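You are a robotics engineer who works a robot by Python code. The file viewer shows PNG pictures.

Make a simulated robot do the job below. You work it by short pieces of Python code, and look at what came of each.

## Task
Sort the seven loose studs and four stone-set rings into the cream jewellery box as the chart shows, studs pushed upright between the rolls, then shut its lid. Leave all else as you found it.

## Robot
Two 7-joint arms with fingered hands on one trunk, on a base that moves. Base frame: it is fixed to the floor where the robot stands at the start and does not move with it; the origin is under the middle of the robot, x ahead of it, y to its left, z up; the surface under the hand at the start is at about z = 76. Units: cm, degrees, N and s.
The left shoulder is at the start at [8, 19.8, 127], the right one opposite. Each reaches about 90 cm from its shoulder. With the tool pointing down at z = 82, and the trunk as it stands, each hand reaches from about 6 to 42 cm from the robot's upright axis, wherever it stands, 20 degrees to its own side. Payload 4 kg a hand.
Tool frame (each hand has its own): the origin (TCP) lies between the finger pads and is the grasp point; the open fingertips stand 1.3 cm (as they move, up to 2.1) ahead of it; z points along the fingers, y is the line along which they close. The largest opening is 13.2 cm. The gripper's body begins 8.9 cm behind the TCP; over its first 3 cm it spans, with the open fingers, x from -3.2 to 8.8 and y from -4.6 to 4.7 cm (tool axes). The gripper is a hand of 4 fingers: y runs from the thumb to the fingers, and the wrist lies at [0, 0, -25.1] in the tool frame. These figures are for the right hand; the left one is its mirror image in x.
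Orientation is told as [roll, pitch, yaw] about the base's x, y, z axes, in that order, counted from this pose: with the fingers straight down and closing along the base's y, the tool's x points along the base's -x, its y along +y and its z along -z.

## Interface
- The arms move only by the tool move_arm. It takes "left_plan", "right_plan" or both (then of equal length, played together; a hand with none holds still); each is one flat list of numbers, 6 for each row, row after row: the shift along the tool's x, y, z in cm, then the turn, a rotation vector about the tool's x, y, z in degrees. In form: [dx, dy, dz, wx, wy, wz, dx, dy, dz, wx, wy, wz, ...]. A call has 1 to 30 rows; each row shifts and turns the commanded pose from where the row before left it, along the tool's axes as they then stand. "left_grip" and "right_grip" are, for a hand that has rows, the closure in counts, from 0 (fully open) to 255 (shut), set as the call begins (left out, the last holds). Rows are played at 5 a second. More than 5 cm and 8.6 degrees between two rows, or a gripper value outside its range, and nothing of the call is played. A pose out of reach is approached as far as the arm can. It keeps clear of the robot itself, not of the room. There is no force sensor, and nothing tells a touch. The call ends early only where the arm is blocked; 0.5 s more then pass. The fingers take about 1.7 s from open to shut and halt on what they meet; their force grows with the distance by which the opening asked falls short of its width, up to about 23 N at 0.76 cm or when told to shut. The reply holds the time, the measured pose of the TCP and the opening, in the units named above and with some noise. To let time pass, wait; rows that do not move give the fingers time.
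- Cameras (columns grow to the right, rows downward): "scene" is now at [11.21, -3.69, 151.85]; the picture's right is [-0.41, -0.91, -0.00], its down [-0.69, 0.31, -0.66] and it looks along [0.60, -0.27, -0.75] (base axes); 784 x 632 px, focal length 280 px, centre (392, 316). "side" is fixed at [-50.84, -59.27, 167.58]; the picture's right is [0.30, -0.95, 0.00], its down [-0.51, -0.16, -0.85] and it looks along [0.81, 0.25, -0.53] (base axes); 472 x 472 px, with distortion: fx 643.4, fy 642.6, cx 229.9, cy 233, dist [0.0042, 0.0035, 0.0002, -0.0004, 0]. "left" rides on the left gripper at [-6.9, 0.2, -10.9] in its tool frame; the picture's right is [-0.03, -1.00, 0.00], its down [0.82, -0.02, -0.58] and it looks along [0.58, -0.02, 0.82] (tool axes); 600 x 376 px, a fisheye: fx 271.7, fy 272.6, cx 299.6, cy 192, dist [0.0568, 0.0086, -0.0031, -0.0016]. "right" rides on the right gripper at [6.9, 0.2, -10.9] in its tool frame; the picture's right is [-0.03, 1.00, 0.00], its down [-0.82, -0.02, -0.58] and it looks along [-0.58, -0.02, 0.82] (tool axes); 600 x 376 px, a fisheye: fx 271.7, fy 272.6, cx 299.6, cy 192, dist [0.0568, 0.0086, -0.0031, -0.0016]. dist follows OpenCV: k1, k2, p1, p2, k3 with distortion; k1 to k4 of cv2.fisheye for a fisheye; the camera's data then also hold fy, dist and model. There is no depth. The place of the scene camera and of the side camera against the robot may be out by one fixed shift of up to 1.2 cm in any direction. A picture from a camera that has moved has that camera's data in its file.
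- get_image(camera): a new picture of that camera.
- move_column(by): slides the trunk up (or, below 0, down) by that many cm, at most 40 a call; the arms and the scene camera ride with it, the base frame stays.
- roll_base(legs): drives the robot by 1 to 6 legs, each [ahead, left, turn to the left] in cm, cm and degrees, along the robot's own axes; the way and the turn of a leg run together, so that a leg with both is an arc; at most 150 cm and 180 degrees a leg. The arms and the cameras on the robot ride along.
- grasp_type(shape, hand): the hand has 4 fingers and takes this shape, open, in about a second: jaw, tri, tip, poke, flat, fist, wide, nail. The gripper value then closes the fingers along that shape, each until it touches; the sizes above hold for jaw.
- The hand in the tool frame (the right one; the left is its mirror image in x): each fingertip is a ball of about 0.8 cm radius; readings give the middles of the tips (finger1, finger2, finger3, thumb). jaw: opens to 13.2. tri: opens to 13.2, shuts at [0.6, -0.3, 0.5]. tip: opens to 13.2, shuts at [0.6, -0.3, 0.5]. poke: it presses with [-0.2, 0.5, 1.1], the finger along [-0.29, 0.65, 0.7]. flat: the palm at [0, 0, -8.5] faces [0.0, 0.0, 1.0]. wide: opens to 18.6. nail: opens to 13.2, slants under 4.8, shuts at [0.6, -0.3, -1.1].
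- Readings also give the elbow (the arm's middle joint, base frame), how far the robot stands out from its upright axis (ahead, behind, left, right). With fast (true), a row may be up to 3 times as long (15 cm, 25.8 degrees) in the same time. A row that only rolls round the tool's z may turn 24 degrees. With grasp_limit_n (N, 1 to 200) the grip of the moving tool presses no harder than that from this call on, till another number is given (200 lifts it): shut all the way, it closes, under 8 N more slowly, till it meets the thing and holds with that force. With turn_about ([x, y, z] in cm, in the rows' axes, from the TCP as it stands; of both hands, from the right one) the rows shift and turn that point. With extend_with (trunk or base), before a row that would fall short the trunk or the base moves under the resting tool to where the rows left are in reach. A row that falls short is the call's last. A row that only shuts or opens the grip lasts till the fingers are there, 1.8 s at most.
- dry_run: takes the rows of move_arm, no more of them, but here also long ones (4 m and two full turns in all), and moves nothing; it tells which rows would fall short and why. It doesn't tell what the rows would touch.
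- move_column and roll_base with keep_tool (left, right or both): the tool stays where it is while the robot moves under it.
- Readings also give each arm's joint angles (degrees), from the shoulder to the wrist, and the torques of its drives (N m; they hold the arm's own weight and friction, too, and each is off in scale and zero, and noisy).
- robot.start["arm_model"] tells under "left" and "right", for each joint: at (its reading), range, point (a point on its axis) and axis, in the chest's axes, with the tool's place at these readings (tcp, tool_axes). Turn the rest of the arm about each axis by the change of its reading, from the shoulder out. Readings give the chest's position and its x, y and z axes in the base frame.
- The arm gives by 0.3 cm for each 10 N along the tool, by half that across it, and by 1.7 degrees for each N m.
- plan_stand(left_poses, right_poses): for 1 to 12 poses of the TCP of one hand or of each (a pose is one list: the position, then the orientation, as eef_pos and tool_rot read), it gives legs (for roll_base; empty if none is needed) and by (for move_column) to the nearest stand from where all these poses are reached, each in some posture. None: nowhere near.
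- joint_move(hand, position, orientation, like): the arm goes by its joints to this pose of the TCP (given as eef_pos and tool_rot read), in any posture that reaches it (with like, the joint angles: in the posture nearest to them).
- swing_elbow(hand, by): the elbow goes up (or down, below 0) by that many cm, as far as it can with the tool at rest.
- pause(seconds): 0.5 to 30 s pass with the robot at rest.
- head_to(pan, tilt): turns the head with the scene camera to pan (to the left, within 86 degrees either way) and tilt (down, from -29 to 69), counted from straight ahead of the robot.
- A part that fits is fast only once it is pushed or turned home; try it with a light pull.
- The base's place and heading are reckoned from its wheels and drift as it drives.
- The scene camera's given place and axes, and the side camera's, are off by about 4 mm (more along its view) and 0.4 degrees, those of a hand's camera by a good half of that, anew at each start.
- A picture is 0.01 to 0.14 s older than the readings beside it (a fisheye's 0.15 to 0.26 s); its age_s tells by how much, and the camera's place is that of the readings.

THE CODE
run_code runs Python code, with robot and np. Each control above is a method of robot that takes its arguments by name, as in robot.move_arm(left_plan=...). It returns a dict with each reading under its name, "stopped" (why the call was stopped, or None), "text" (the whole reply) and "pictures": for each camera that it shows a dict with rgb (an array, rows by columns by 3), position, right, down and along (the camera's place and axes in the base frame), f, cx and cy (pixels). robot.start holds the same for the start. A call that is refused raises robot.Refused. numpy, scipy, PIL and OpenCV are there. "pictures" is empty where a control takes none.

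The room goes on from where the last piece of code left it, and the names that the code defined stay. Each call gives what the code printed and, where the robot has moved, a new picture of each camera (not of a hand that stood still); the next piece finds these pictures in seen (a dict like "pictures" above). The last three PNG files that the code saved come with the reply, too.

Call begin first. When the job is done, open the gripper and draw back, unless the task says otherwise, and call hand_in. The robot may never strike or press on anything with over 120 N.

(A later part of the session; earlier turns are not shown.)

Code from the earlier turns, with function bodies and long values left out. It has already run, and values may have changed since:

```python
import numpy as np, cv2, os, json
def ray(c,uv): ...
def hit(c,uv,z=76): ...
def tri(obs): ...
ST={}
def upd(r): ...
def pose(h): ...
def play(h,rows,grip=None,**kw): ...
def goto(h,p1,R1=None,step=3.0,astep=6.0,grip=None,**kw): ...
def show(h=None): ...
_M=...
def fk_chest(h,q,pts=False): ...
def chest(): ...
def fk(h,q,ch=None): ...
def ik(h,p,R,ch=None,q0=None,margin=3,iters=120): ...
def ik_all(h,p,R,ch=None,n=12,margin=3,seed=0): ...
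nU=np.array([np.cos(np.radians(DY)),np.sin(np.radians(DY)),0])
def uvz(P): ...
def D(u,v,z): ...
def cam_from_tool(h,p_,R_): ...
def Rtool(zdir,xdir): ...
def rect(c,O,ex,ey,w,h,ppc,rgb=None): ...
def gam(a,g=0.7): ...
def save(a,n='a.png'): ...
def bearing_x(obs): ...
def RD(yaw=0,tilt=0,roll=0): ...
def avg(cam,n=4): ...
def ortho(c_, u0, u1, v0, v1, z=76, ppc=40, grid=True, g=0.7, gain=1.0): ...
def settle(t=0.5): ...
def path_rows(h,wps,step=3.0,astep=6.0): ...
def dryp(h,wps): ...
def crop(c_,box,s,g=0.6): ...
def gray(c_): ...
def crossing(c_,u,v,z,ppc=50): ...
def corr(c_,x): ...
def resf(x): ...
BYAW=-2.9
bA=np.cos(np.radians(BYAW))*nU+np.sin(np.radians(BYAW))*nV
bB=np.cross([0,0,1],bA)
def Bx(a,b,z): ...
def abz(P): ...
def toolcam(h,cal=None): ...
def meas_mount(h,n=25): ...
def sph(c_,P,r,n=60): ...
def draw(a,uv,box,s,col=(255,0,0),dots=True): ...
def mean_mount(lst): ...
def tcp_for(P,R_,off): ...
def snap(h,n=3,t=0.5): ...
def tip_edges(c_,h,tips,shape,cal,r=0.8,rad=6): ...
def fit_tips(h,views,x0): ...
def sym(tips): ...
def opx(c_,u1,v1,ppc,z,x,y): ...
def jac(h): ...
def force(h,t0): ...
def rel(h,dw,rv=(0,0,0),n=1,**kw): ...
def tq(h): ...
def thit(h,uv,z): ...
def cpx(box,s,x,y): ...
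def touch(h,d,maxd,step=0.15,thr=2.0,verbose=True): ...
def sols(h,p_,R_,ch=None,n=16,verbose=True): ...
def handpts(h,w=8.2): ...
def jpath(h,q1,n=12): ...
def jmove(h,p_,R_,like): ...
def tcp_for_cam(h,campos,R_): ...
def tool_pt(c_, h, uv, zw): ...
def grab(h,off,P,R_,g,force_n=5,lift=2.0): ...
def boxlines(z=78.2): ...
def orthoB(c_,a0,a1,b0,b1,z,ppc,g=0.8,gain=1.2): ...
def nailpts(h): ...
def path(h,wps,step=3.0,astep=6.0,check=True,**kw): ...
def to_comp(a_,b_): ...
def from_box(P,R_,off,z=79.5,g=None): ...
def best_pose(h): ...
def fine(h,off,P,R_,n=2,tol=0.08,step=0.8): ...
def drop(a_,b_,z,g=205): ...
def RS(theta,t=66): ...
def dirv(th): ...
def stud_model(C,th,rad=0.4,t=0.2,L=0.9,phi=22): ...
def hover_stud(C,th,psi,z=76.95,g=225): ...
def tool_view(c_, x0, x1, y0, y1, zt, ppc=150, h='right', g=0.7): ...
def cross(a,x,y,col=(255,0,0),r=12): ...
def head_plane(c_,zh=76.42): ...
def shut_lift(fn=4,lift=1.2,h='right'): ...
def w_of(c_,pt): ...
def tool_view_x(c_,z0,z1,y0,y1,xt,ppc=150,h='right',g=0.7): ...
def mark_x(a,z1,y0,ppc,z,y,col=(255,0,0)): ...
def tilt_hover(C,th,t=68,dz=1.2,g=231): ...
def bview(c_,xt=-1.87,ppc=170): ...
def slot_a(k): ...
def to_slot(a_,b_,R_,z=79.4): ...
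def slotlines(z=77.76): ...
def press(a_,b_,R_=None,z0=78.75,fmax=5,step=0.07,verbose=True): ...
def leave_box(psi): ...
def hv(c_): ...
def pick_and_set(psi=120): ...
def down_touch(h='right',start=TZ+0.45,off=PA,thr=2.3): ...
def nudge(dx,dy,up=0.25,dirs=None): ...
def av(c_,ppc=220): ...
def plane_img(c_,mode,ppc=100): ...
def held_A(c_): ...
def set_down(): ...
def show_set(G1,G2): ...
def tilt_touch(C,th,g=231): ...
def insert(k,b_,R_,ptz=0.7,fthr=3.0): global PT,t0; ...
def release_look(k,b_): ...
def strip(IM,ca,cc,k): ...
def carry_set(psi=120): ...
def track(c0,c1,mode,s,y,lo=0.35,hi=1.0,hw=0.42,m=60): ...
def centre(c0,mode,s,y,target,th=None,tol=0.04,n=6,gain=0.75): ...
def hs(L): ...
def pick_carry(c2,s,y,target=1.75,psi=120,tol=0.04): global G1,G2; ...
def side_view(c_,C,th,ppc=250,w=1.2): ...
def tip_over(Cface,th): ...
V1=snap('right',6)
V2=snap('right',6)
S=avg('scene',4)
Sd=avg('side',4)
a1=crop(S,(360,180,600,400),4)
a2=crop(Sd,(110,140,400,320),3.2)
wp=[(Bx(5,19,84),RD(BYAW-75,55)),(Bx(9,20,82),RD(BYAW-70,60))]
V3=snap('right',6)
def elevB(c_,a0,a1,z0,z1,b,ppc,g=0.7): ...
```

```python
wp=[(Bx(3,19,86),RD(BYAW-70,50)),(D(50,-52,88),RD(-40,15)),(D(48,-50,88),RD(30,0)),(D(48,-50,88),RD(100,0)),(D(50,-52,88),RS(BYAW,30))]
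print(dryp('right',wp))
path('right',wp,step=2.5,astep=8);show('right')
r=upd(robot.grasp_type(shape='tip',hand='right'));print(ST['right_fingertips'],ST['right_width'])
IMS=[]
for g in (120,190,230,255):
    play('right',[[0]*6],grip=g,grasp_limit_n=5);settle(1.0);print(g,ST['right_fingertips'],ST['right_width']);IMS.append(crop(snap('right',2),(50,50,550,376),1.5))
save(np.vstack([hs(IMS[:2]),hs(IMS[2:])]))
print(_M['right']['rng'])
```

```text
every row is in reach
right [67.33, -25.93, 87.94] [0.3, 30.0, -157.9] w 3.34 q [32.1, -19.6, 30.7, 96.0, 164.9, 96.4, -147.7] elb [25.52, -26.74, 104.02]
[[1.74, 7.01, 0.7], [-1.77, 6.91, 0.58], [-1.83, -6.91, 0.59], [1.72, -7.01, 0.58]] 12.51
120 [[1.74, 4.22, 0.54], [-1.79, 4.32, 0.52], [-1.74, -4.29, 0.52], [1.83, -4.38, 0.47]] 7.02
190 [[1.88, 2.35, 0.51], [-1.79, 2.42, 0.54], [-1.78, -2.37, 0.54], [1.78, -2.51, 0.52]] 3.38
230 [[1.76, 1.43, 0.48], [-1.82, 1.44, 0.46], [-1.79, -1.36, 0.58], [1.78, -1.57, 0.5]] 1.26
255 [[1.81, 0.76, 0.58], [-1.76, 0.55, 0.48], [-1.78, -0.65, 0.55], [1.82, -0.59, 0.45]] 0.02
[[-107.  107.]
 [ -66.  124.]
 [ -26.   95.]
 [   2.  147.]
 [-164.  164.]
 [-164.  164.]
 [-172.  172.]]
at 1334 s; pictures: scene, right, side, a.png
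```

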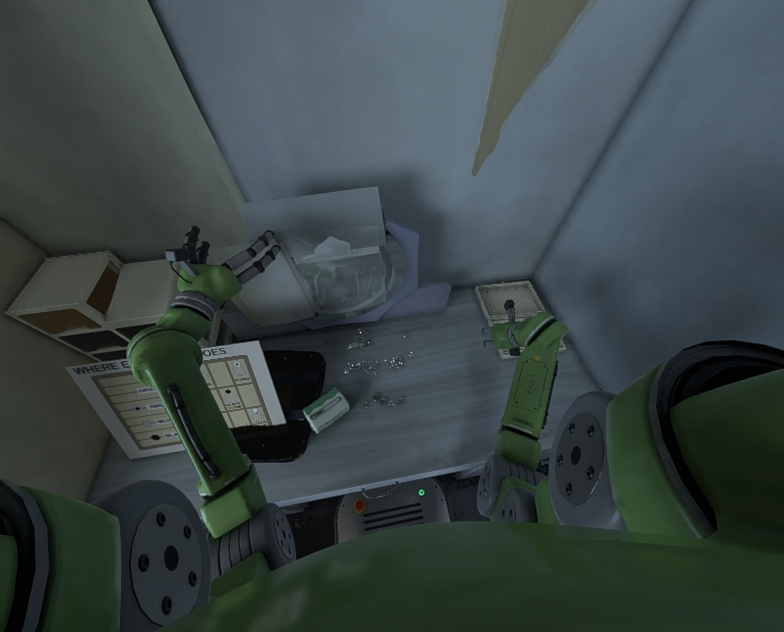

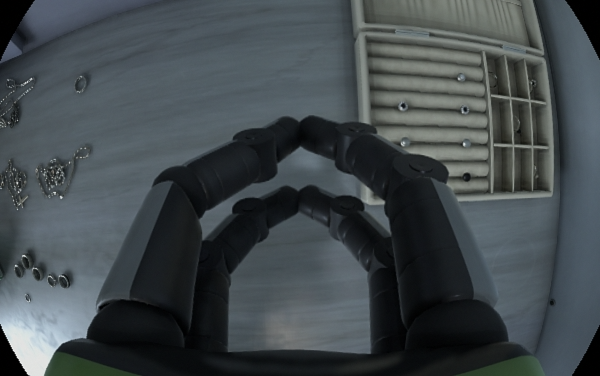

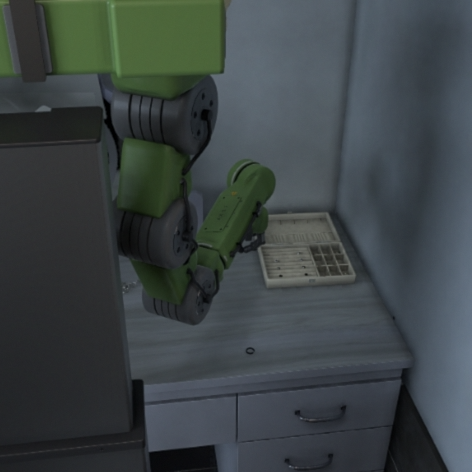

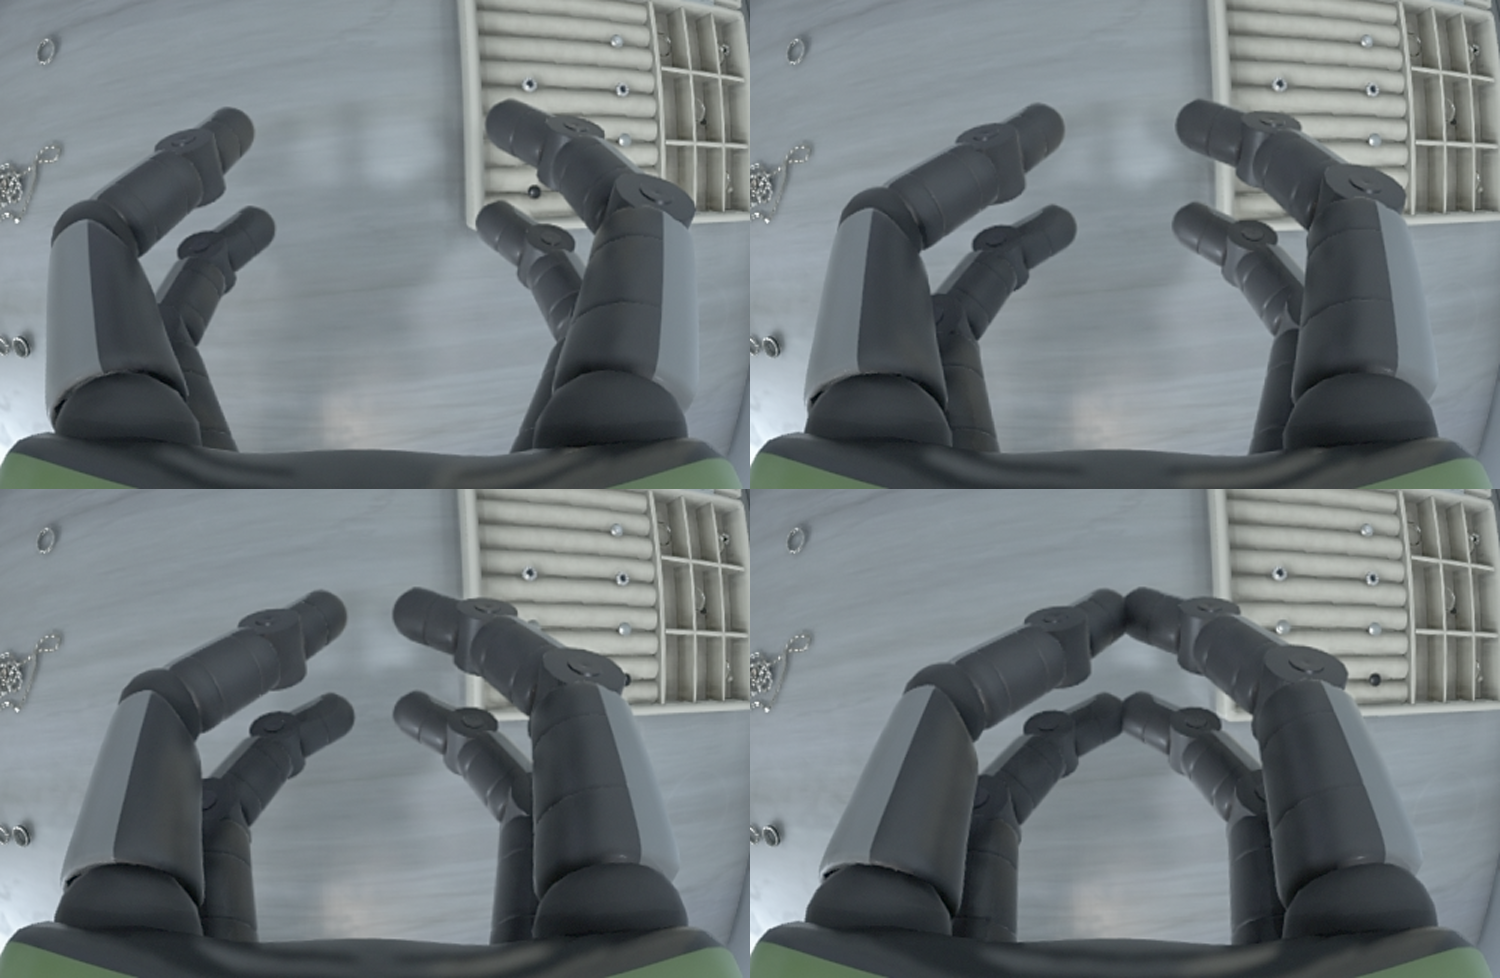

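```python
HA,HZ=7.6,78.6
PBt=np.array([-1.8,0,0.52])
def lidpt(phi,r,d,b):
    p=np.radians(phi);return Bx(HA+r*np.cos(p)+d*np.sin(p),b,HZ+r*np.sin(p)-d*np.cos(p))
def plan(th,dz,q0,seq):
    cp,cR=chest();ch=(cp+[0,0,dz],cR);q=np.array(q0,float);out=[]
    for P,t in seq:
        R_=RS(th,t);q,e=ik('right',tcp_for(P,R_,PBt),R_,ch,q,margin=4,iters=200)
        el=ch[0]+cR@fk_chest('right',q,True)[2][3]
        print('  t%.0f'%t,q.round(0),'err %.2f'%e,'elb',uvz(el).round(0))
seq=[(lidpt(ph,12.9,0.85,16.45),t) for ph,t in((0,35),(30,48),(60,62),(90,76),(110,86))]+[(lidpt(140,12.9,1,16),85),(Bx(-8,15.5,80),72)]
print(chest()[0])
for dz in (-14,-22):
  for th in (BYAW,-20):
    print('dz',dz,'th',th,'branch +');plan(th,dz,[10,20,10,50,160,90,-140],seq)
  print('dz',dz,'branch -');plan(BYAW,dz,[10,20,10,50,-15,-60,30],seq)
```

```text
[  9.08 -11.81 135.66]
dz -14 th -2.9 branch +
  t35 [  21.   43.   -2.   60.  160.   82. -131.] err 2.29 elb [ 34. -44.  99.]
  t48 [  22.   33.   -0.   81.  160.   86. -131.] err 2.89 elb [ 31. -43.  96.]
  t62 [  23.   22.   -0.  104.  160.   86. -128.] err 4.15 elb [ 26. -41.  92.]
  t76 [  23.    6.   -0.  121.  160.   69. -115.] err 5.92 elb [ 17. -37.  89.]
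  t86 [ 45. -48.  90.  44. 101. -49.  11.] err 0.00 elb [ 12. -35. 100.]
  t85 [ 54. -55.  88.  48. 107. -59.   9.] err 0.01 elb [ 10. -33. 100.]
  t72 [ 63. -60.  90.  46.  96. -68.  13.] err 0.01 elb [ 10. -32. 100.]
dz -14 th -20 branch +
  t35 [  21.   37.    8.   53.  160.   74. -112.] err 0.02 elb [ 34. -43.  99.]
  t48 [  21.   31.   -2.   84.  160.   76. -113.] err 0.02 elb [ 29. -42.  94.]
  t62 [  22.   24.  -12.  110.  160.   71. -110.] err 0.70 elb [ 23. -39.  91.]
  t76 [  22.    8.  -12.  124.  160.   52. -100.] err 1.84 elb [ 15. -36.  88.]
  t86 [ 23.   1. -22. 129. 160.  26. -84.] err 2.35 elb [  9. -33.  88.]
  t85 [ 26.  -9. -22. 131. 160.  16. -79.] err 2.95 elb [  4. -31.  89.]
  t72 [ 29. -15. -22. 133. 160.  26. -87.] err 3.93 elb [  1. -28.  90.]
dz -14 branch -
  t35 [ 25.  36.  18.  41.  35. -73.  85.] err 0.01 elb [ 34. -45. 101.]
  t48 [ 27.  19.  29.  58.  41. -74.  84.] err 0.00 elb [ 29. -44.  97.]
  t62 [ 32.   3.  35.  76.  50. -70.  78.] err 0.00 elb [ 23. -42.  94.]
  t76 [ 39. -11.  33.  91.  64. -60.  61.] err 0.00 elb [ 16. -38.  91.]
  t86 [ 45. -17.  26.  97.  83. -54.  41.] err 0.00 elb [ 12. -35.  90.]
  t85 [ 54. -22.  23. 100.  92. -62.  34.] err 0.01 elb [  9. -32.  89.]
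  t72 [ 63. -27.  23. 100.  88. -76.  38.] err 0.01 elb [  9. -30.  90.]
dz -22 th -2.9 branch +
  t35 [  24.   48.   -6.   70.  160.   96. -138.] err 0.98 elb [ 35. -45.  92.]
  t48 [  25.   41.   -5.   90.  160.  100. -138.] err 1.81 elb [ 32. -44.  89.]
  t62 [  26.   31.   -3.  110.  160.  101. -136.] err 3.13 elb [ 28. -43.  86.]
  t76 [  27.   18.   -3.  129.  160.   95. -129.] err 5.10 elb [ 23. -40.  83.]
  t86 [  24.    8.  -15.  142.  160.   67. -110.] err 6.58 elb [ 15. -36.  80.]
  t85 [  24.   -7.  -13.  143.  160.   49. -100.] err 7.37 elb [  7. -32.  80.]
  t72 [  39.   -4.   -4.  143.  160.  103. -144.] err 7.48 elb [ 11. -34.  80.]
dz -22 th -20 branch +
  t35 [  21.   35.   19.   56.  155.   89. -117.] err 0.00 elb [ 35. -43.  93.]
  t48 [  22.   23.   26.   72.  156.   87. -117.] err 0.00 elb [ 31. -42.  90.]
  t62 [  24.   13.   20.   98.  160.   83. -117.] err 0.02 elb [ 26. -41.  85.]
  t76 [  24.   15.  -12.  132.  160.   72. -111.] err 1.26 elb [ 19. -38.  81.]
  t86 [ 23.   2. -12. 137. 160.  49. -98.] err 2.32 elb [ 12. -35.  80.]
  t85 [ 26.  -9. -12. 141. 160.  41. -93.] err 3.10 elb [  6. -32.  80.]
  t72 [  30.  -17.  -11.  143.  160.   53. -103.] err 3.87 elb [  3. -29.  81.]
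dz -22 branch -
  t35 [ 25.  34.  27.  45.  39. -88.  93.] err 0.00 elb [ 34. -45.  95.]
  t48 [ 27.  21.  36.  60.  45. -87.  92.] err 0.00 elb [ 30. -44.  92.]
  t62 [ 32.   5.  42.  78.  51. -82.  88.] err 0.00 elb [ 25. -43.  88.]
  t76 [ 39. -10.  42.  94.  61. -71.  76.] err 0.00 elb [ 18. -40.  85.]
  t86 [ 45. -18.  35. 102.  75. -62.  59.] err 0.00 elb [ 13. -36.  83.]
  t85 [ 54. -25.  33. 107.  85. -68.  52.] err 0.01 elb [ 10. -33.  82.]
  t72 [ 63. -30.  32. 108.  85. -83.  54.] err 0.01 elb [  9. -31.  83.]
at 1334 s; pictures: none, as the robot has not moved
```

```python
print('left',uvz(pose('left')[0]),uvz(np.array(ST['left_elbow'])) if 'left_elbow' in ST else [k for k in ST],ST['left_joint angles'])
cp,cR=chest();print([uvz(cp+cR@p).round(0).tolist() for p in fk_chest('left',np.array(ST['left_joint angles']),True)[2]])
Pa=D(52,-44,104);Ra=RS(-15,70)
qa,e=ik('right',Pa,Ra,None,[25,0,20,90,160,40,-100]);print(qa.round(0),e,jpath('right',qa))
qb,e=ik('right',Pa,Ra,None,[30,-5,25,85,40,-40,50]);print(qb.round(0),e,jpath('right',qb))
lo=np.full(3,1e9);hi=-lo
for t in np.linspace(0,1,21):
    p_,R_=fk('right',qa+t*(qb-qa));U=uvz(p_+handpts('right')@R_.T);lo=np.minimum(lo,U.min(0));hi=np.maximum(hi,U.max(0))
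print(lo,hi)
```

```text
left [ 61.75   7.88 123.09] [ 11.74   5.34 108.98] [19.9, -37.8, 64.3, 97.5, 65.7, -54.7, 64.3]
[[11.0, 5.0, 146.0], [11.0, 5.0, 136.0], [1.0, 2.0, 122.0], [12.0, 5.0, 109.0], [21.0, 9.0, 111.0], [37.0, 15.0, 123.0], [44.0, 13.0, 123.0]]
[ 11. -20.  -9. 143. 161.  52. -98.] 0.033887482272389365 (array([ 25.78, -60.2 ,  85.26]), array([ 56.99, -31.53, 118.2 ]))
[ 11. -46.  35. 118.   6. -44. 107.] 0.009060700451276348 (array([ 25.77, -73.26,  85.26]), array([ 59.73, -31.6 , 125.13]))
[ 24.95 -58.03 100.92] [ 56.63 -29.69 126.17]
at 1334 s; pictures: none, as the robot has not moved
```

```python
def sweep(qa,qb):
    lo=np.full(3,1e9);hi=-lo
    for t in np.linspace(0,1,21):
        p_,R_=fk('right',qa+t*(qb-qa));U=uvz(p_+handpts('right')@R_.T);lo=np.minimum(lo,U.min(0));hi=np.maximum(hi,U.max(0))
    return lo.round(0),hi.round(0)
for Pa,Ra in [(D(60,-56,96),RS(-25,65)),(D(62,-56,100),RS(-25,80)),(D(60,-54,98),RS(-22,75))]:
    qa,e=ik('right',Pa,Ra,None,[25,0,10,90,155,40,-100]);print(qa.round(0),round(e,2))
    qb,e=ik('right',Pa,Ra,None,[30,-5,25,85,40,-40,50]);print(qb.round(0),round(e,2),sweep(qa,qb))
    print(dryp('right',[(Pa,Ra)]))
```

```text
[ 21.   1. -12. 117. 161.  48. -96.] 0.37
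[ 23. -21.  31.  92.   8. -42. 104.] 0.0 (array([ 35., -69.,  93.]), array([ 67., -39., 119.]))
right hand would fall short: row 1, 2, 3 (row 1: joint 3, 5 at its end (1 is at the shoulder); short by 2.1 cm and 7.0 degrees; another posture of the arm reaches the last pose; with extend_with the robot looks for a place from which the rows are in reach)
[ 21. -29.  47.  76. 161.  16. -79.] 0.02
[ 21. -20.  28.  90.  -6. -21. 106.] 0.01 (array([ 36., -65.,  97.]), array([ 67., -40., 115.]))
right hand would fall short: row 1, 2, 3, 4 (row 1: joint 5 at its end (1 is at the shoulder); short by 4.1 cm and 13.0 degrees; another posture of the arm reaches the last pose; with extend_with the robot looks for a place from which the rows are in reach)
[ 21. -54.  92.  39. 161.   2. -72.] 0.08
[ 22. -24.  29.  93.   7. -26.  97.] 0.01 (array([ 34., -62.,  95.]), array([ 66., -39., 111.]))
right hand would fall short: row 1, 2, 3, 4 (row 1: joint 5 at its end (1 is at the shoulder); short by 3.4 cm and 11.0 degrees; another posture of the arm reaches the last pose; with extend_with the robot looks for a place from which the rows are in reach)
at 1334 s; pictures: scene, side
```

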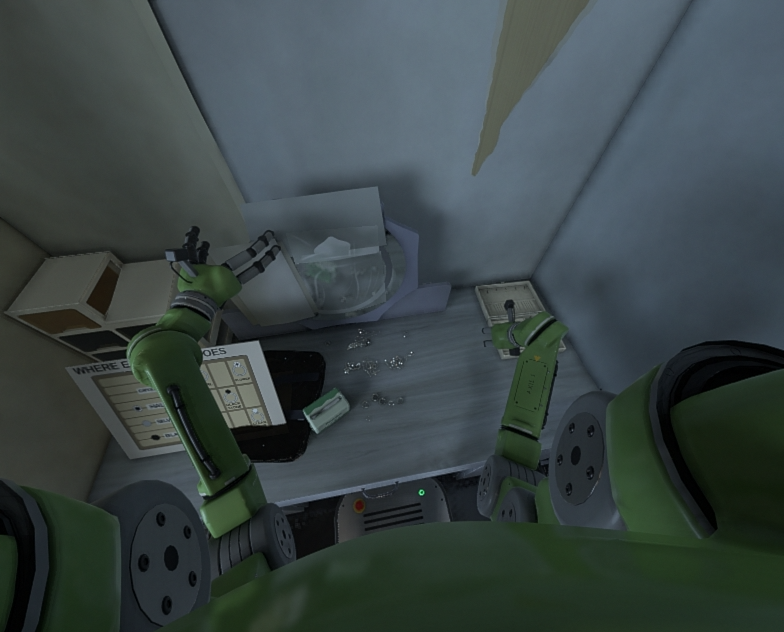

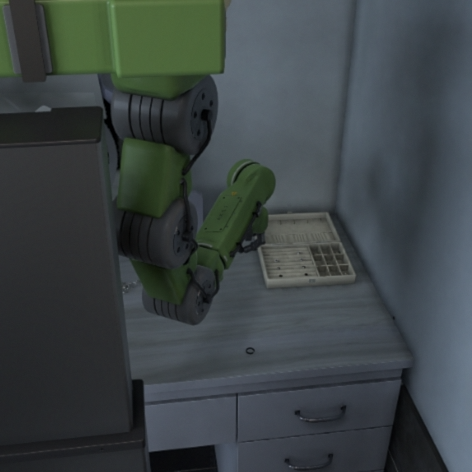

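```python
Pa=D(59,-55,97);Ra=RS(-38,72)
wp=[(D(50,-51,90),RS(-35,32)),(Pa,Ra)]
print(dryp('right',wp))
path('right',wp,step=2.5,astep=7);show('right')
Pb=D(60,-54,98);Rb=RS(-22,75)
qb,e=ik('right',Pb,Rb,None,[30,-5,25,85,40,-40,50]);lo,hi=jpath('right',qb,21);print(qb.round(0),e,lo,hi)
if lo[1]>-75 and lo[2]>88 and hi[0]<69:
    jmove('right',Pb,Rb,qb)
```

```text
every row is in reach
right [76.61, -24.72, 96.94] [0.6, 72.1, 167.4] w 0.02 q [10.6, -16.1, 16.4, 99.9, 124.3, 45.2, -56.1] elb [23.32, -26.45, 102.77]
[ 22. -25.  29.  93.   7. -26.  97.] 0.013895880966601753 [ 33.91 -63.93  93.86] [ 66.39 -34.14 116.7 ]
right [77.2, -23.63, 97.94] [0.0, 74.7, -177.0] w 0.02 q [21.5, -23.0, 25.6, 94.7, 6.3, -25.9, 96.8] elb [22.28, -26.24, 104.3]
at 1340 s; pictures: scene, right, side
```

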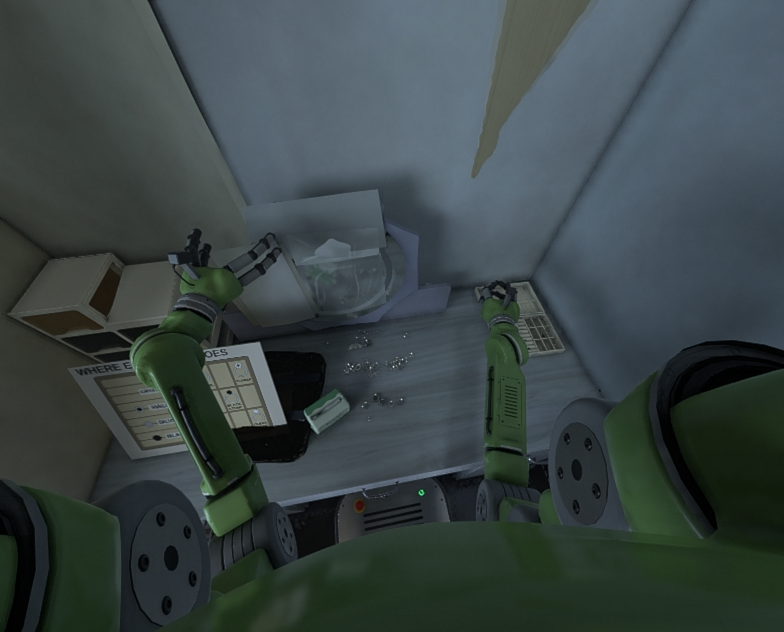

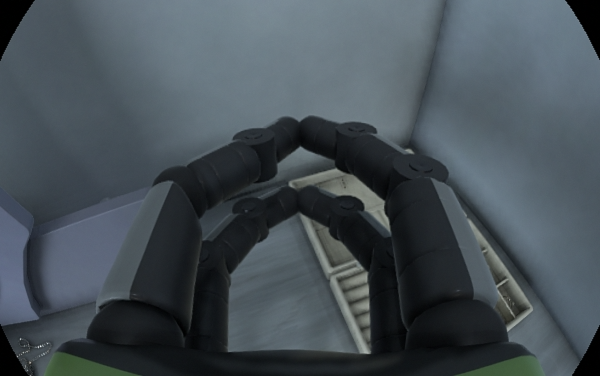

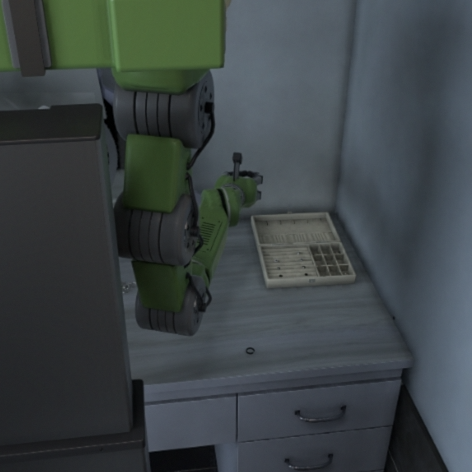

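```python
pl,Rl=pose('left');path('left',[(pl+[0,0,6]-3*nU,Rl)],step=2);show('left')
r=upd(robot.move_column(by=-11));print(r['stopped'],chest()[0]);show('right')
Rg=RS(BYAW,35)
wp=[(Bx(8,16.45,86),RS(BYAW-5,50)),(tcp_for(Bx(16,16.45,82),Rg,PBt),Rg)]
print(dryp('right',wp))
path('right',wp,step=2,astep=6,grip=100);settle(1);show('right');W1=snap('right',5)
save(hs([orthoB(W1,6,25,8,22,78.55,48),crop(W1,(150,0,450,376),2.4)]))
```

```text
left [49.96, 31.74, 129.16] [-133.3, -89.9, 143.2] w 13.11 q [21.7, -40.1, 67.3, 105.7, 64.6, -63.0, 74.4] elb [7.99, 9.55, 110.77]
None [  8.83 -11.79 126.24]
right [77.11, -23.62, 87.0] [0.0, 74.7, -176.9] w 0.02 q [21.4, -22.5, 24.6, 93.6, 5.7, -24.3, 96.6] elb [21.92, -26.66, 93.82]
every row is in reach
right [89.84, -22.97, 83.34] [-0.2, 35.1, -158.0] w 8.02 q [26.9, 21.8, 27.3, 50.9, 38.0, -80.6, 86.9] elb [45.66, -27.48, 102.3]
at 1348 s; pictures: scene, right, left, side, a.png
```

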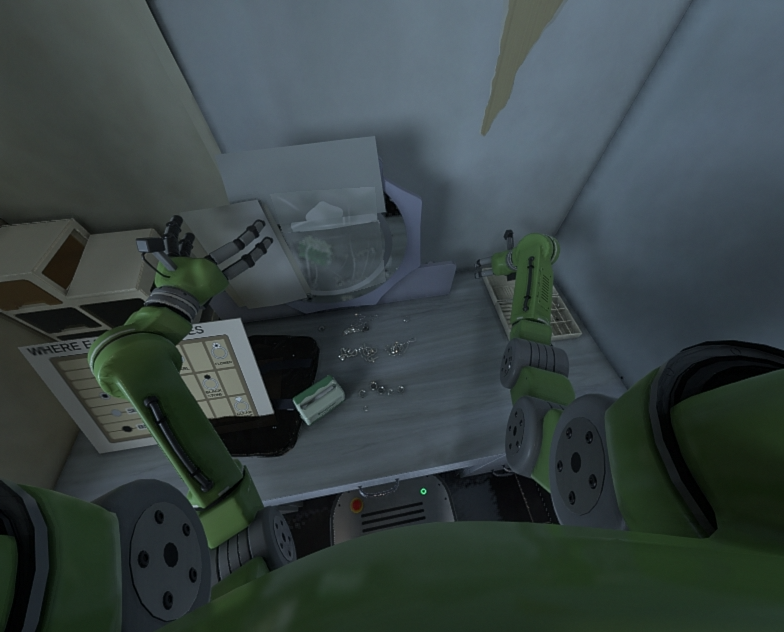

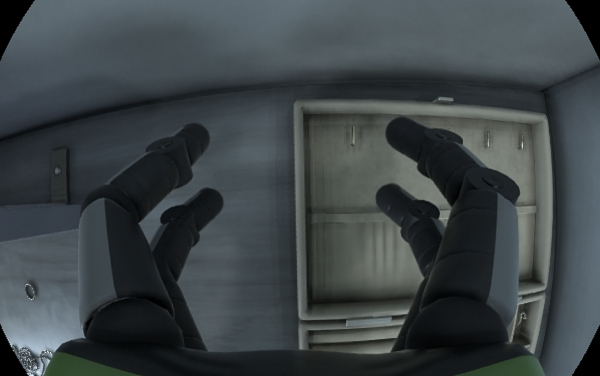

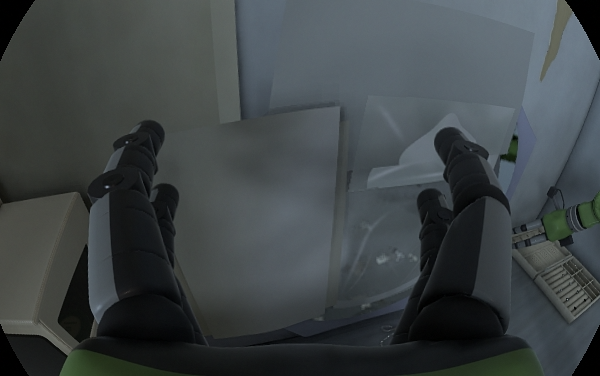

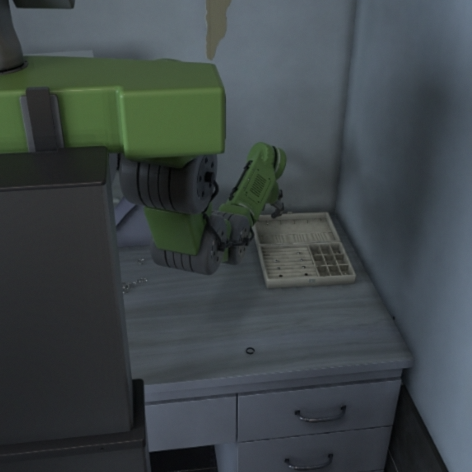

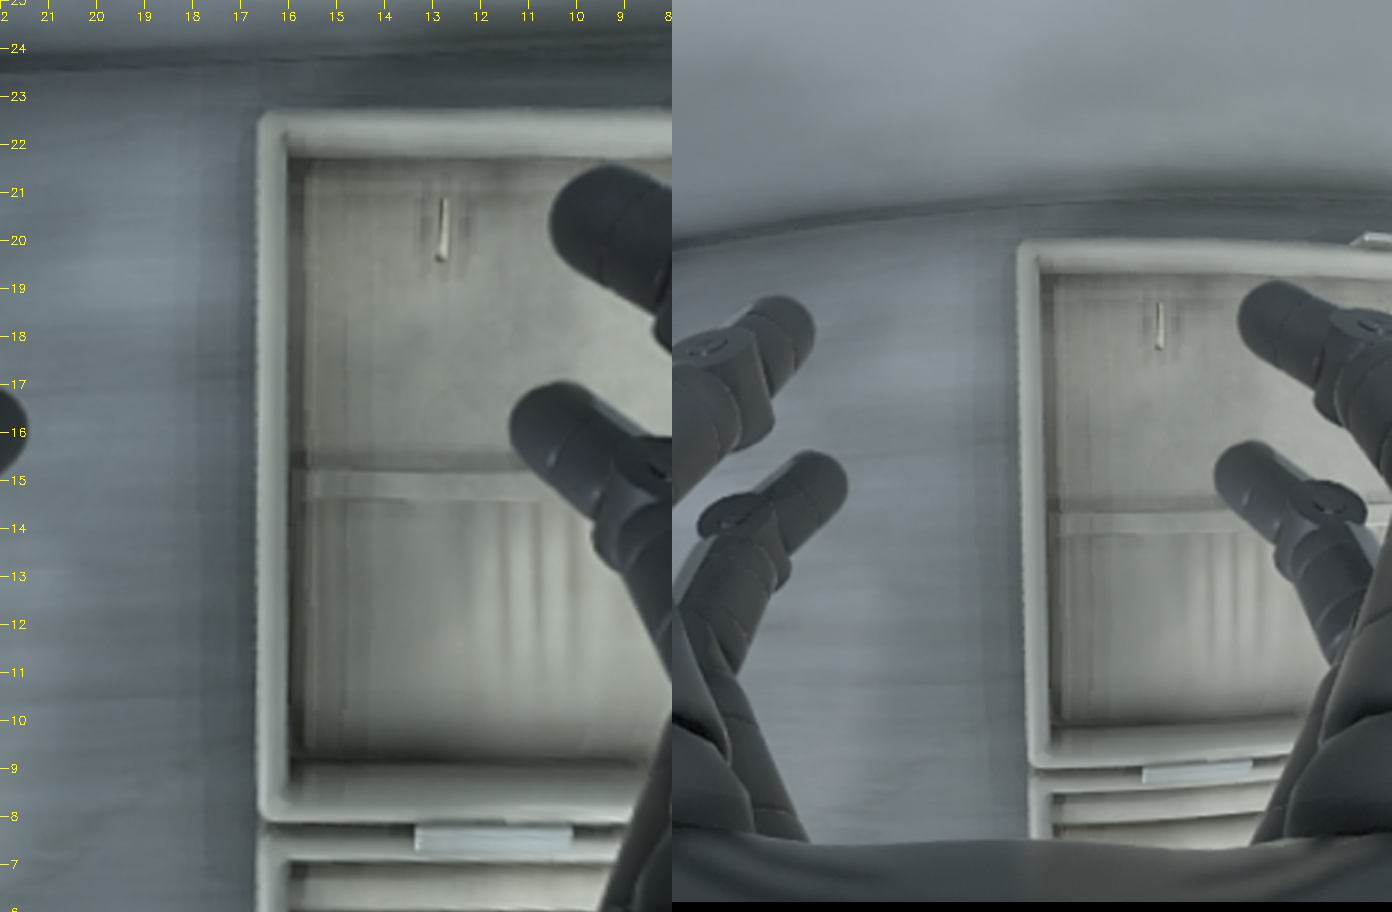

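```python
def plan_int(obs):
    A=np.zeros((2,2));b=np.zeros(2)
    for c,uv in obs:
        d=ray(c,uv)[0][:2];d/=np.linalg.norm(d);M=np.eye(2)-np.outer(d,d);A+=M;b+=M@np.array(c['position'])[:2]
    return np.r_[np.linalg.solve(A,b),76]
P=plan_int([(V3,(345,200)),(V2,(503,160)),(S,(600,175)),(Sd,(345,110))]);print('corner',uvz(P),abz(P))
for nm,c,uv in [('V3',V3,(560,79)),('V3',V3,(470,96)),('W1',W1,(300,83)),('W1',W1,(150,102)),('W1',W1,(500,86)),('V1',V1,(420,316))]:
    print(nm,uvz(hit(c,uv,76)),abz(hit(c,uv,76)))
save(np.vstack([orthoB(c,6,9.5,8,18,78.55,90) for c in (V1,V2,W1)]))
save(hs([crop(V3,(400,40,600,160),4),crop(W1,(200,50,400,170),4)]),'b.png')
```

```text
corner [ 78.35 -82.63  76.  ] [25.12 -7.11 76.  ]
V3 [ 80.15 -50.08  76.  ] [25.27 25.49 76.  ]
V3 [ 79.11 -57.43  76.  ] [24.61 18.1  76.  ]
W1 [ 79.36 -59.38  76.  ] [24.95 16.16 76.  ]
W1 [ 79.44 -46.75  76.  ] [24.39 28.78 76.  ]
W1 [ 79.2  -77.41  76.  ] [25.7  -1.85 76.  ]
V1 [ 81.94 -50.77  76.  ] [27.09 24.89 76.  ]
at 1348 s; pictures: a.png, b.png
```

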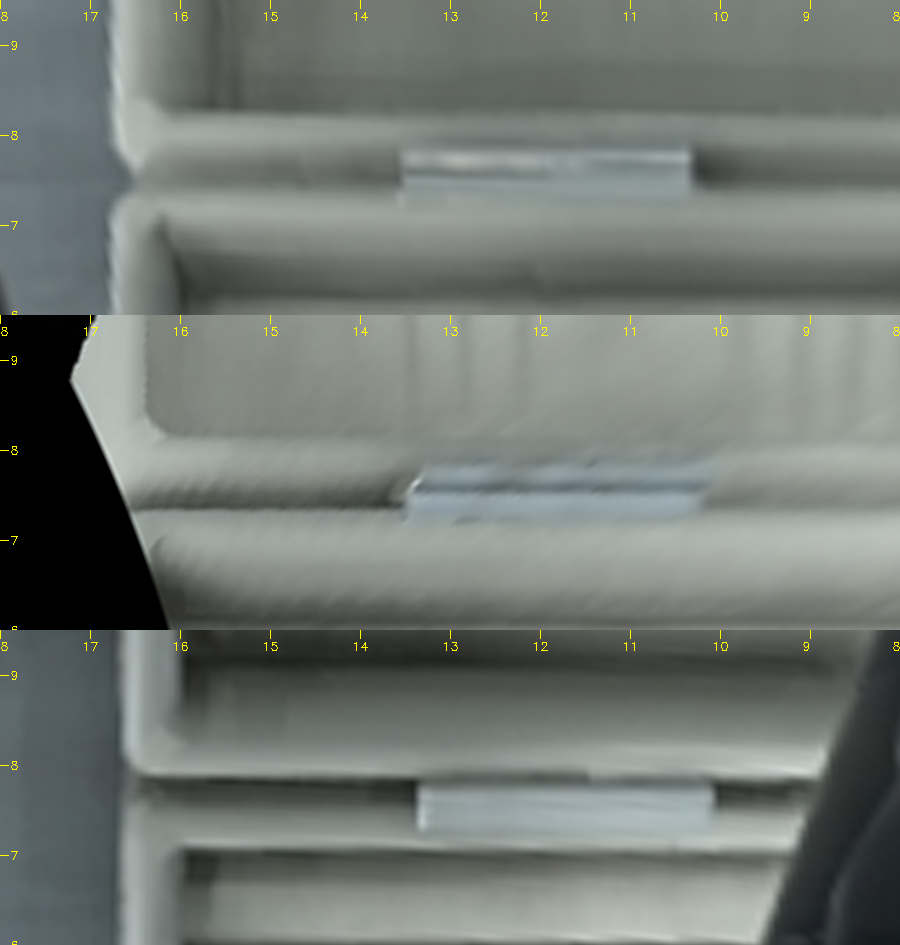

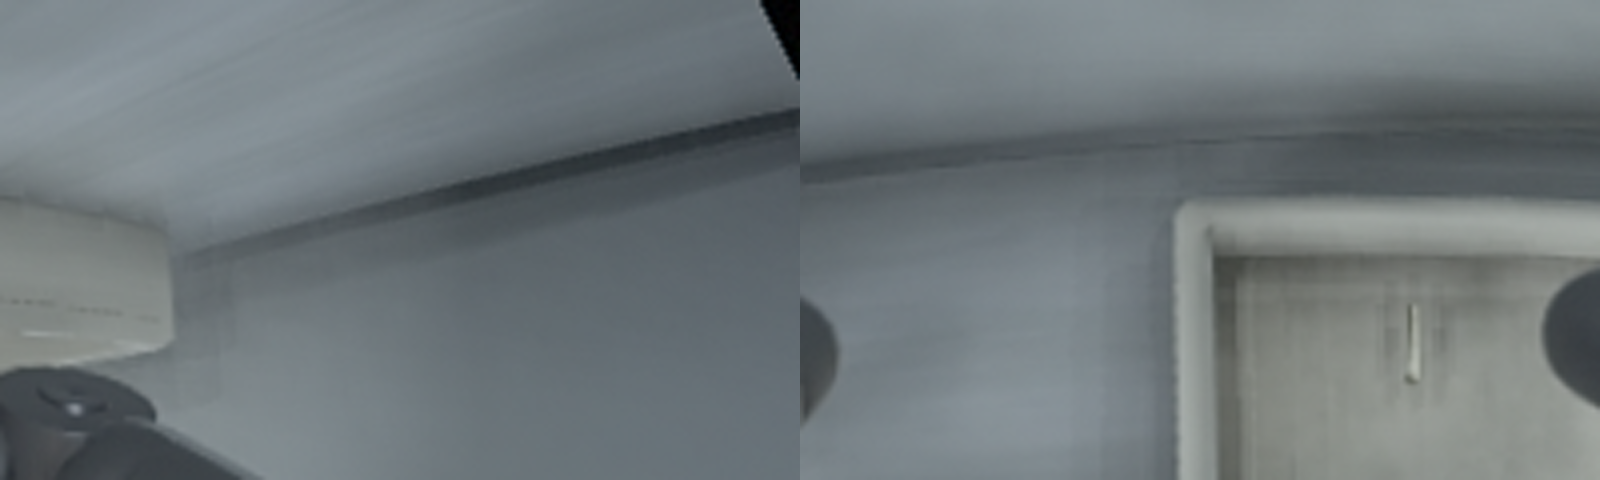

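```python
HA,HZ=7.57,78.55;BW=16.35
Rg=RS(BYAW,50)
path('right',[(tcp_for(Bx(19.5,BW,81),Rg,PBt),Rg)],step=1.5,astep=5,grip=218);settle(1)
print(abz(fine('right',PBt,Bx(20.4,BW,79.7),Rg)),ST['right_fingertips'])
W2=snap('right',4);show('right')
save(hs([orthoB(W2,15,25,12,21,78.55,70),crop(W2,(200,80,400,280),3.5)]))
```

```text
[20.39 16.28 79.66] [[1.79, 1.68, 0.47], [-1.83, 1.68, 0.5], [-1.82, -1.68, 0.54], [1.82, -1.73, 0.65]]
right [93.43, -21.56, 81.41] [0.2, 50.0, -158.2] w 1.84 q [27.2, 23.1, 18.3, 49.8, 40.0, -54.5, 70.0] elb [44.92, -27.29, 100.59]
at 1352 s; pictures: scene, right, side, a.png
```

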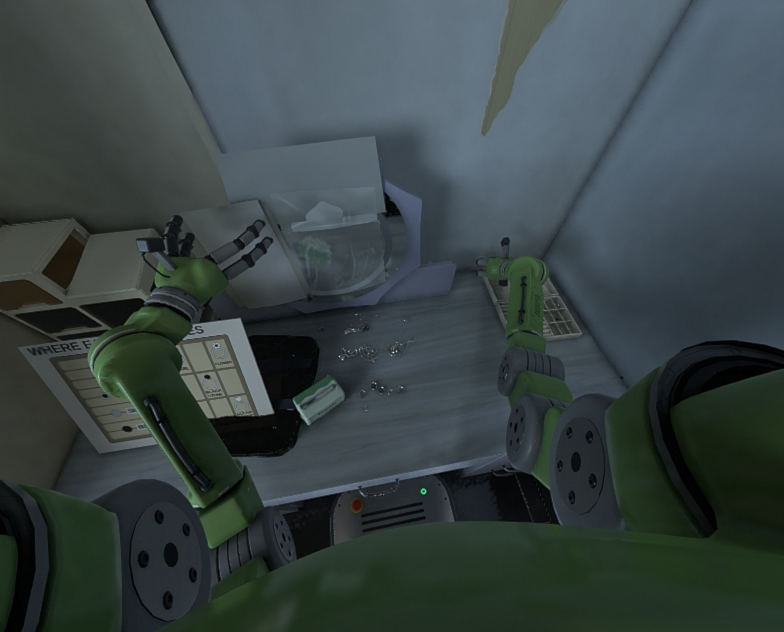

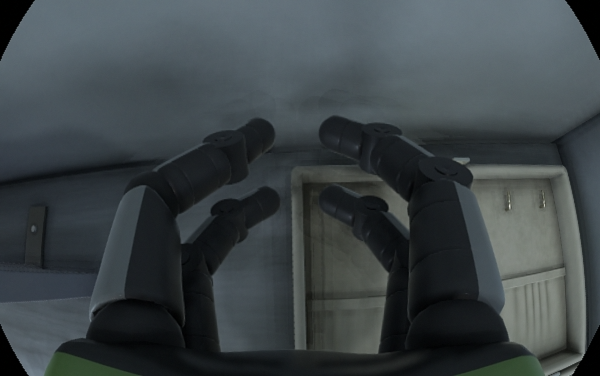

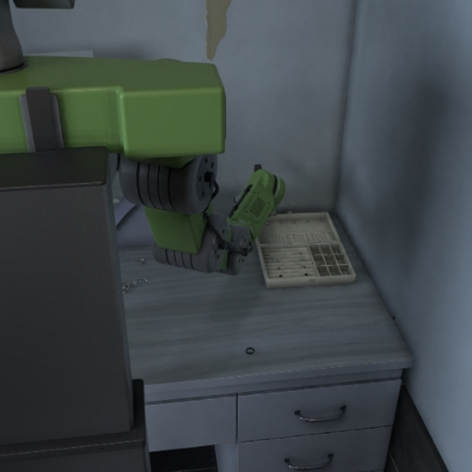

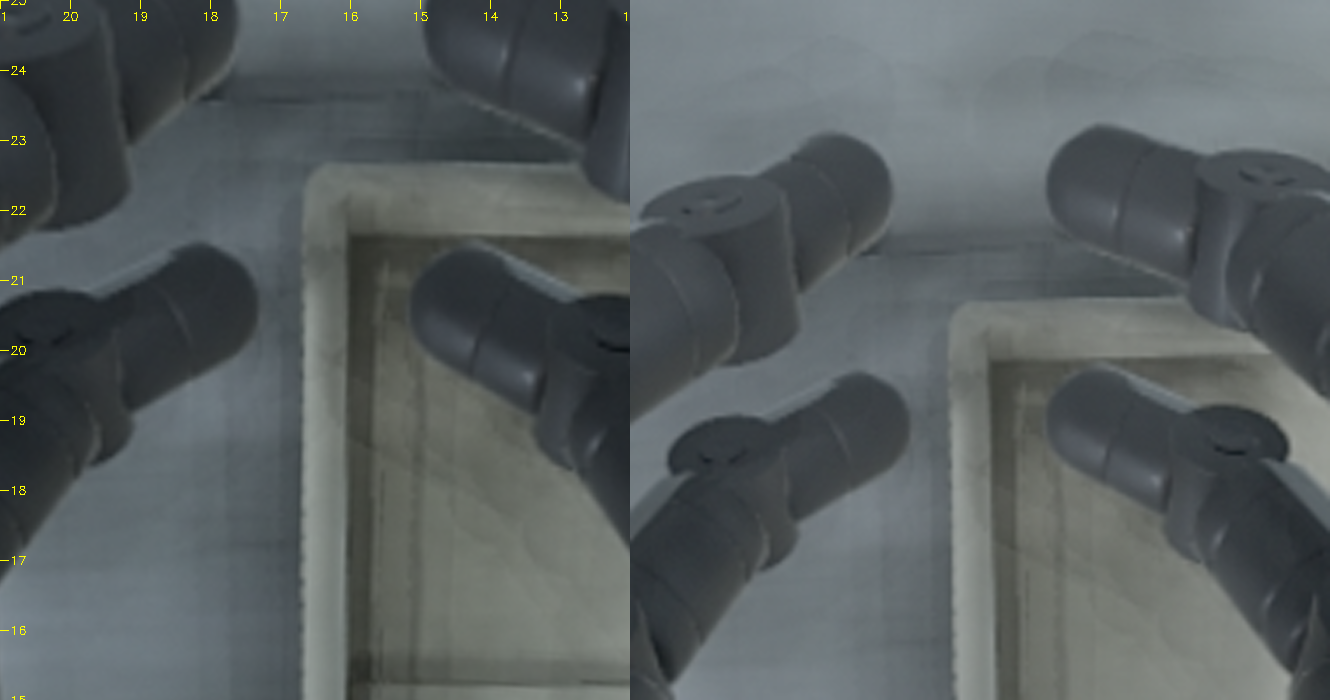

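```python
rel('right',0.08*bB+np.array([0,0,-1.0]),n=3);settle()
f,t0=touch('right',[0,0,-1],1.35,0.15,2.3)
p_,Rm=best_pose('right');print(abz(p_+Rm@PBt),force('right',t0))
W3=snap('right',4);save(hs([orthoB(W3,15,25,12,21,78.55,70),crop(W3,(200,80,400,280),3.5)]))
```

```text
touch 80.28:0.4 80.06:-0.2 79.75:-0.0 79.73:0.9 79.51:0.3 79.50:-0.6 79.55:2.7
[20.51 16.29 77.79] [0.85 0.15 2.73]
at 1362 s; pictures: scene, right, side, a.png
```

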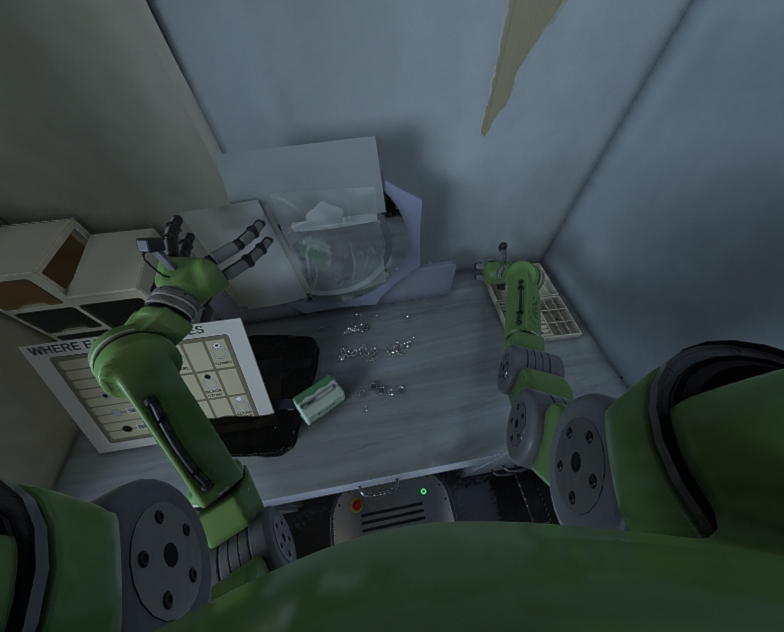

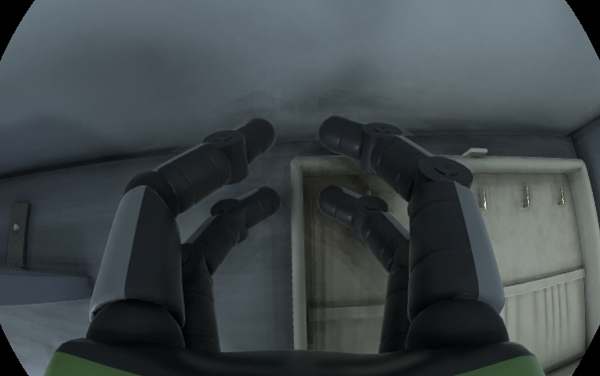

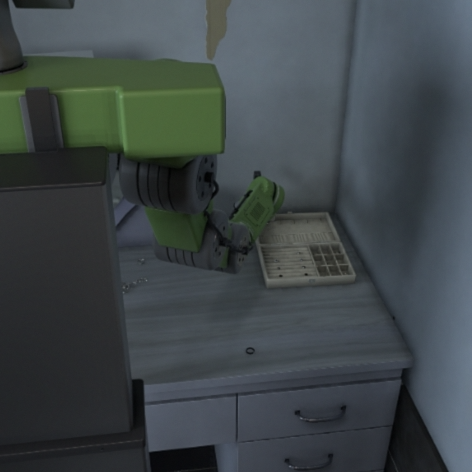

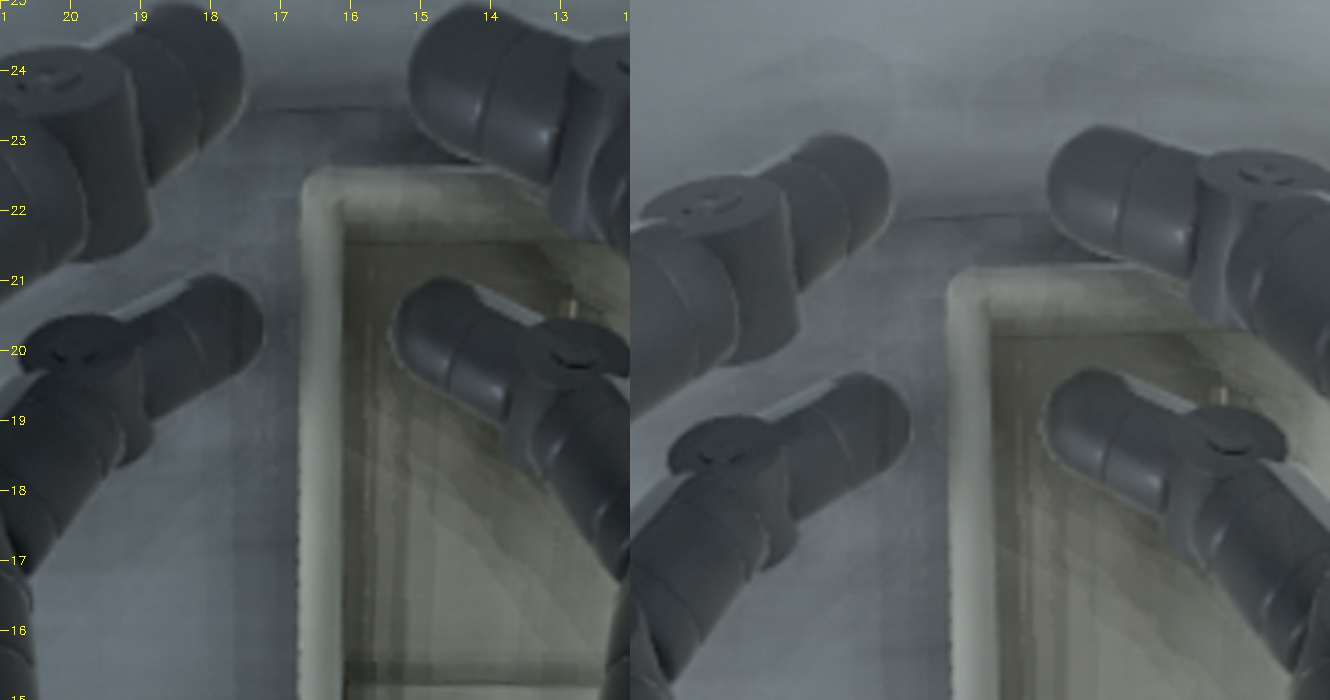

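```python
rel('right',[0,0,0.14]);settle()
play('right',[[0]*6],grip=255,grasp_limit_n=6);settle(1.2);print(ST['right_fingertips'])
p_,Rm=best_pose('right');q=abz(p_+Rm@PBt);LR,LD,LB=q[0]-HA,HZ-q[2],q[1];print(LR,LD,LB)
t0=tq('right');L0=snap('right',3)
def tl(ph): return 50+ph*(38/110)
def lidpose(ph,t=None):
    R_=RS(BYAW,tl(ph) if t is None else t);return tcp_for(lidpt(ph,LR,LD,LB),R_,PBt),R_
for ph in (2,4,6):
    P,R_=lidpose(ph);goto('right',P,R_,step=0.3);settle();p_,Rm=best_pose('right')
    F=force('right',t0);print(ph,abz(p_+Rm@PBt),np.round([F@bA,F@bB,F[2]],1),ST['right_fingertips'][1:3])
L1=snap('right',3);Sd1=avg('side',3)
save(hs([crop(L0,(230,100,600,350),2),crop(L1,(230,100,600,350),2)]))
```

```text
[[1.73, 0.63, 0.48], [-1.82, 0.88, 0.53], [-1.81, -0.92, 0.57], [1.87, -0.43, 0.56]]
12.997507513233142 0.7580017572967961 16.41736713363056
2 [20.61 16.47 78.16] [-3.8  1.3 -2.6] [[-1.82, 0.88, 0.53], [-1.81, -0.92, 0.57]]
4 [20.55 16.38 78.56] [-2.2  1.  -2.8] [[-1.82, 0.88, 0.53], [-1.81, -0.92, 0.57]]
6 [20.44 16.36 79.07] [-2.9 -0.3 -3.5] [[-1.82, 0.88, 0.53], [-1.81, -0.92, 0.57]]
at 1371 s; pictures: scene, right, side, a.png
```

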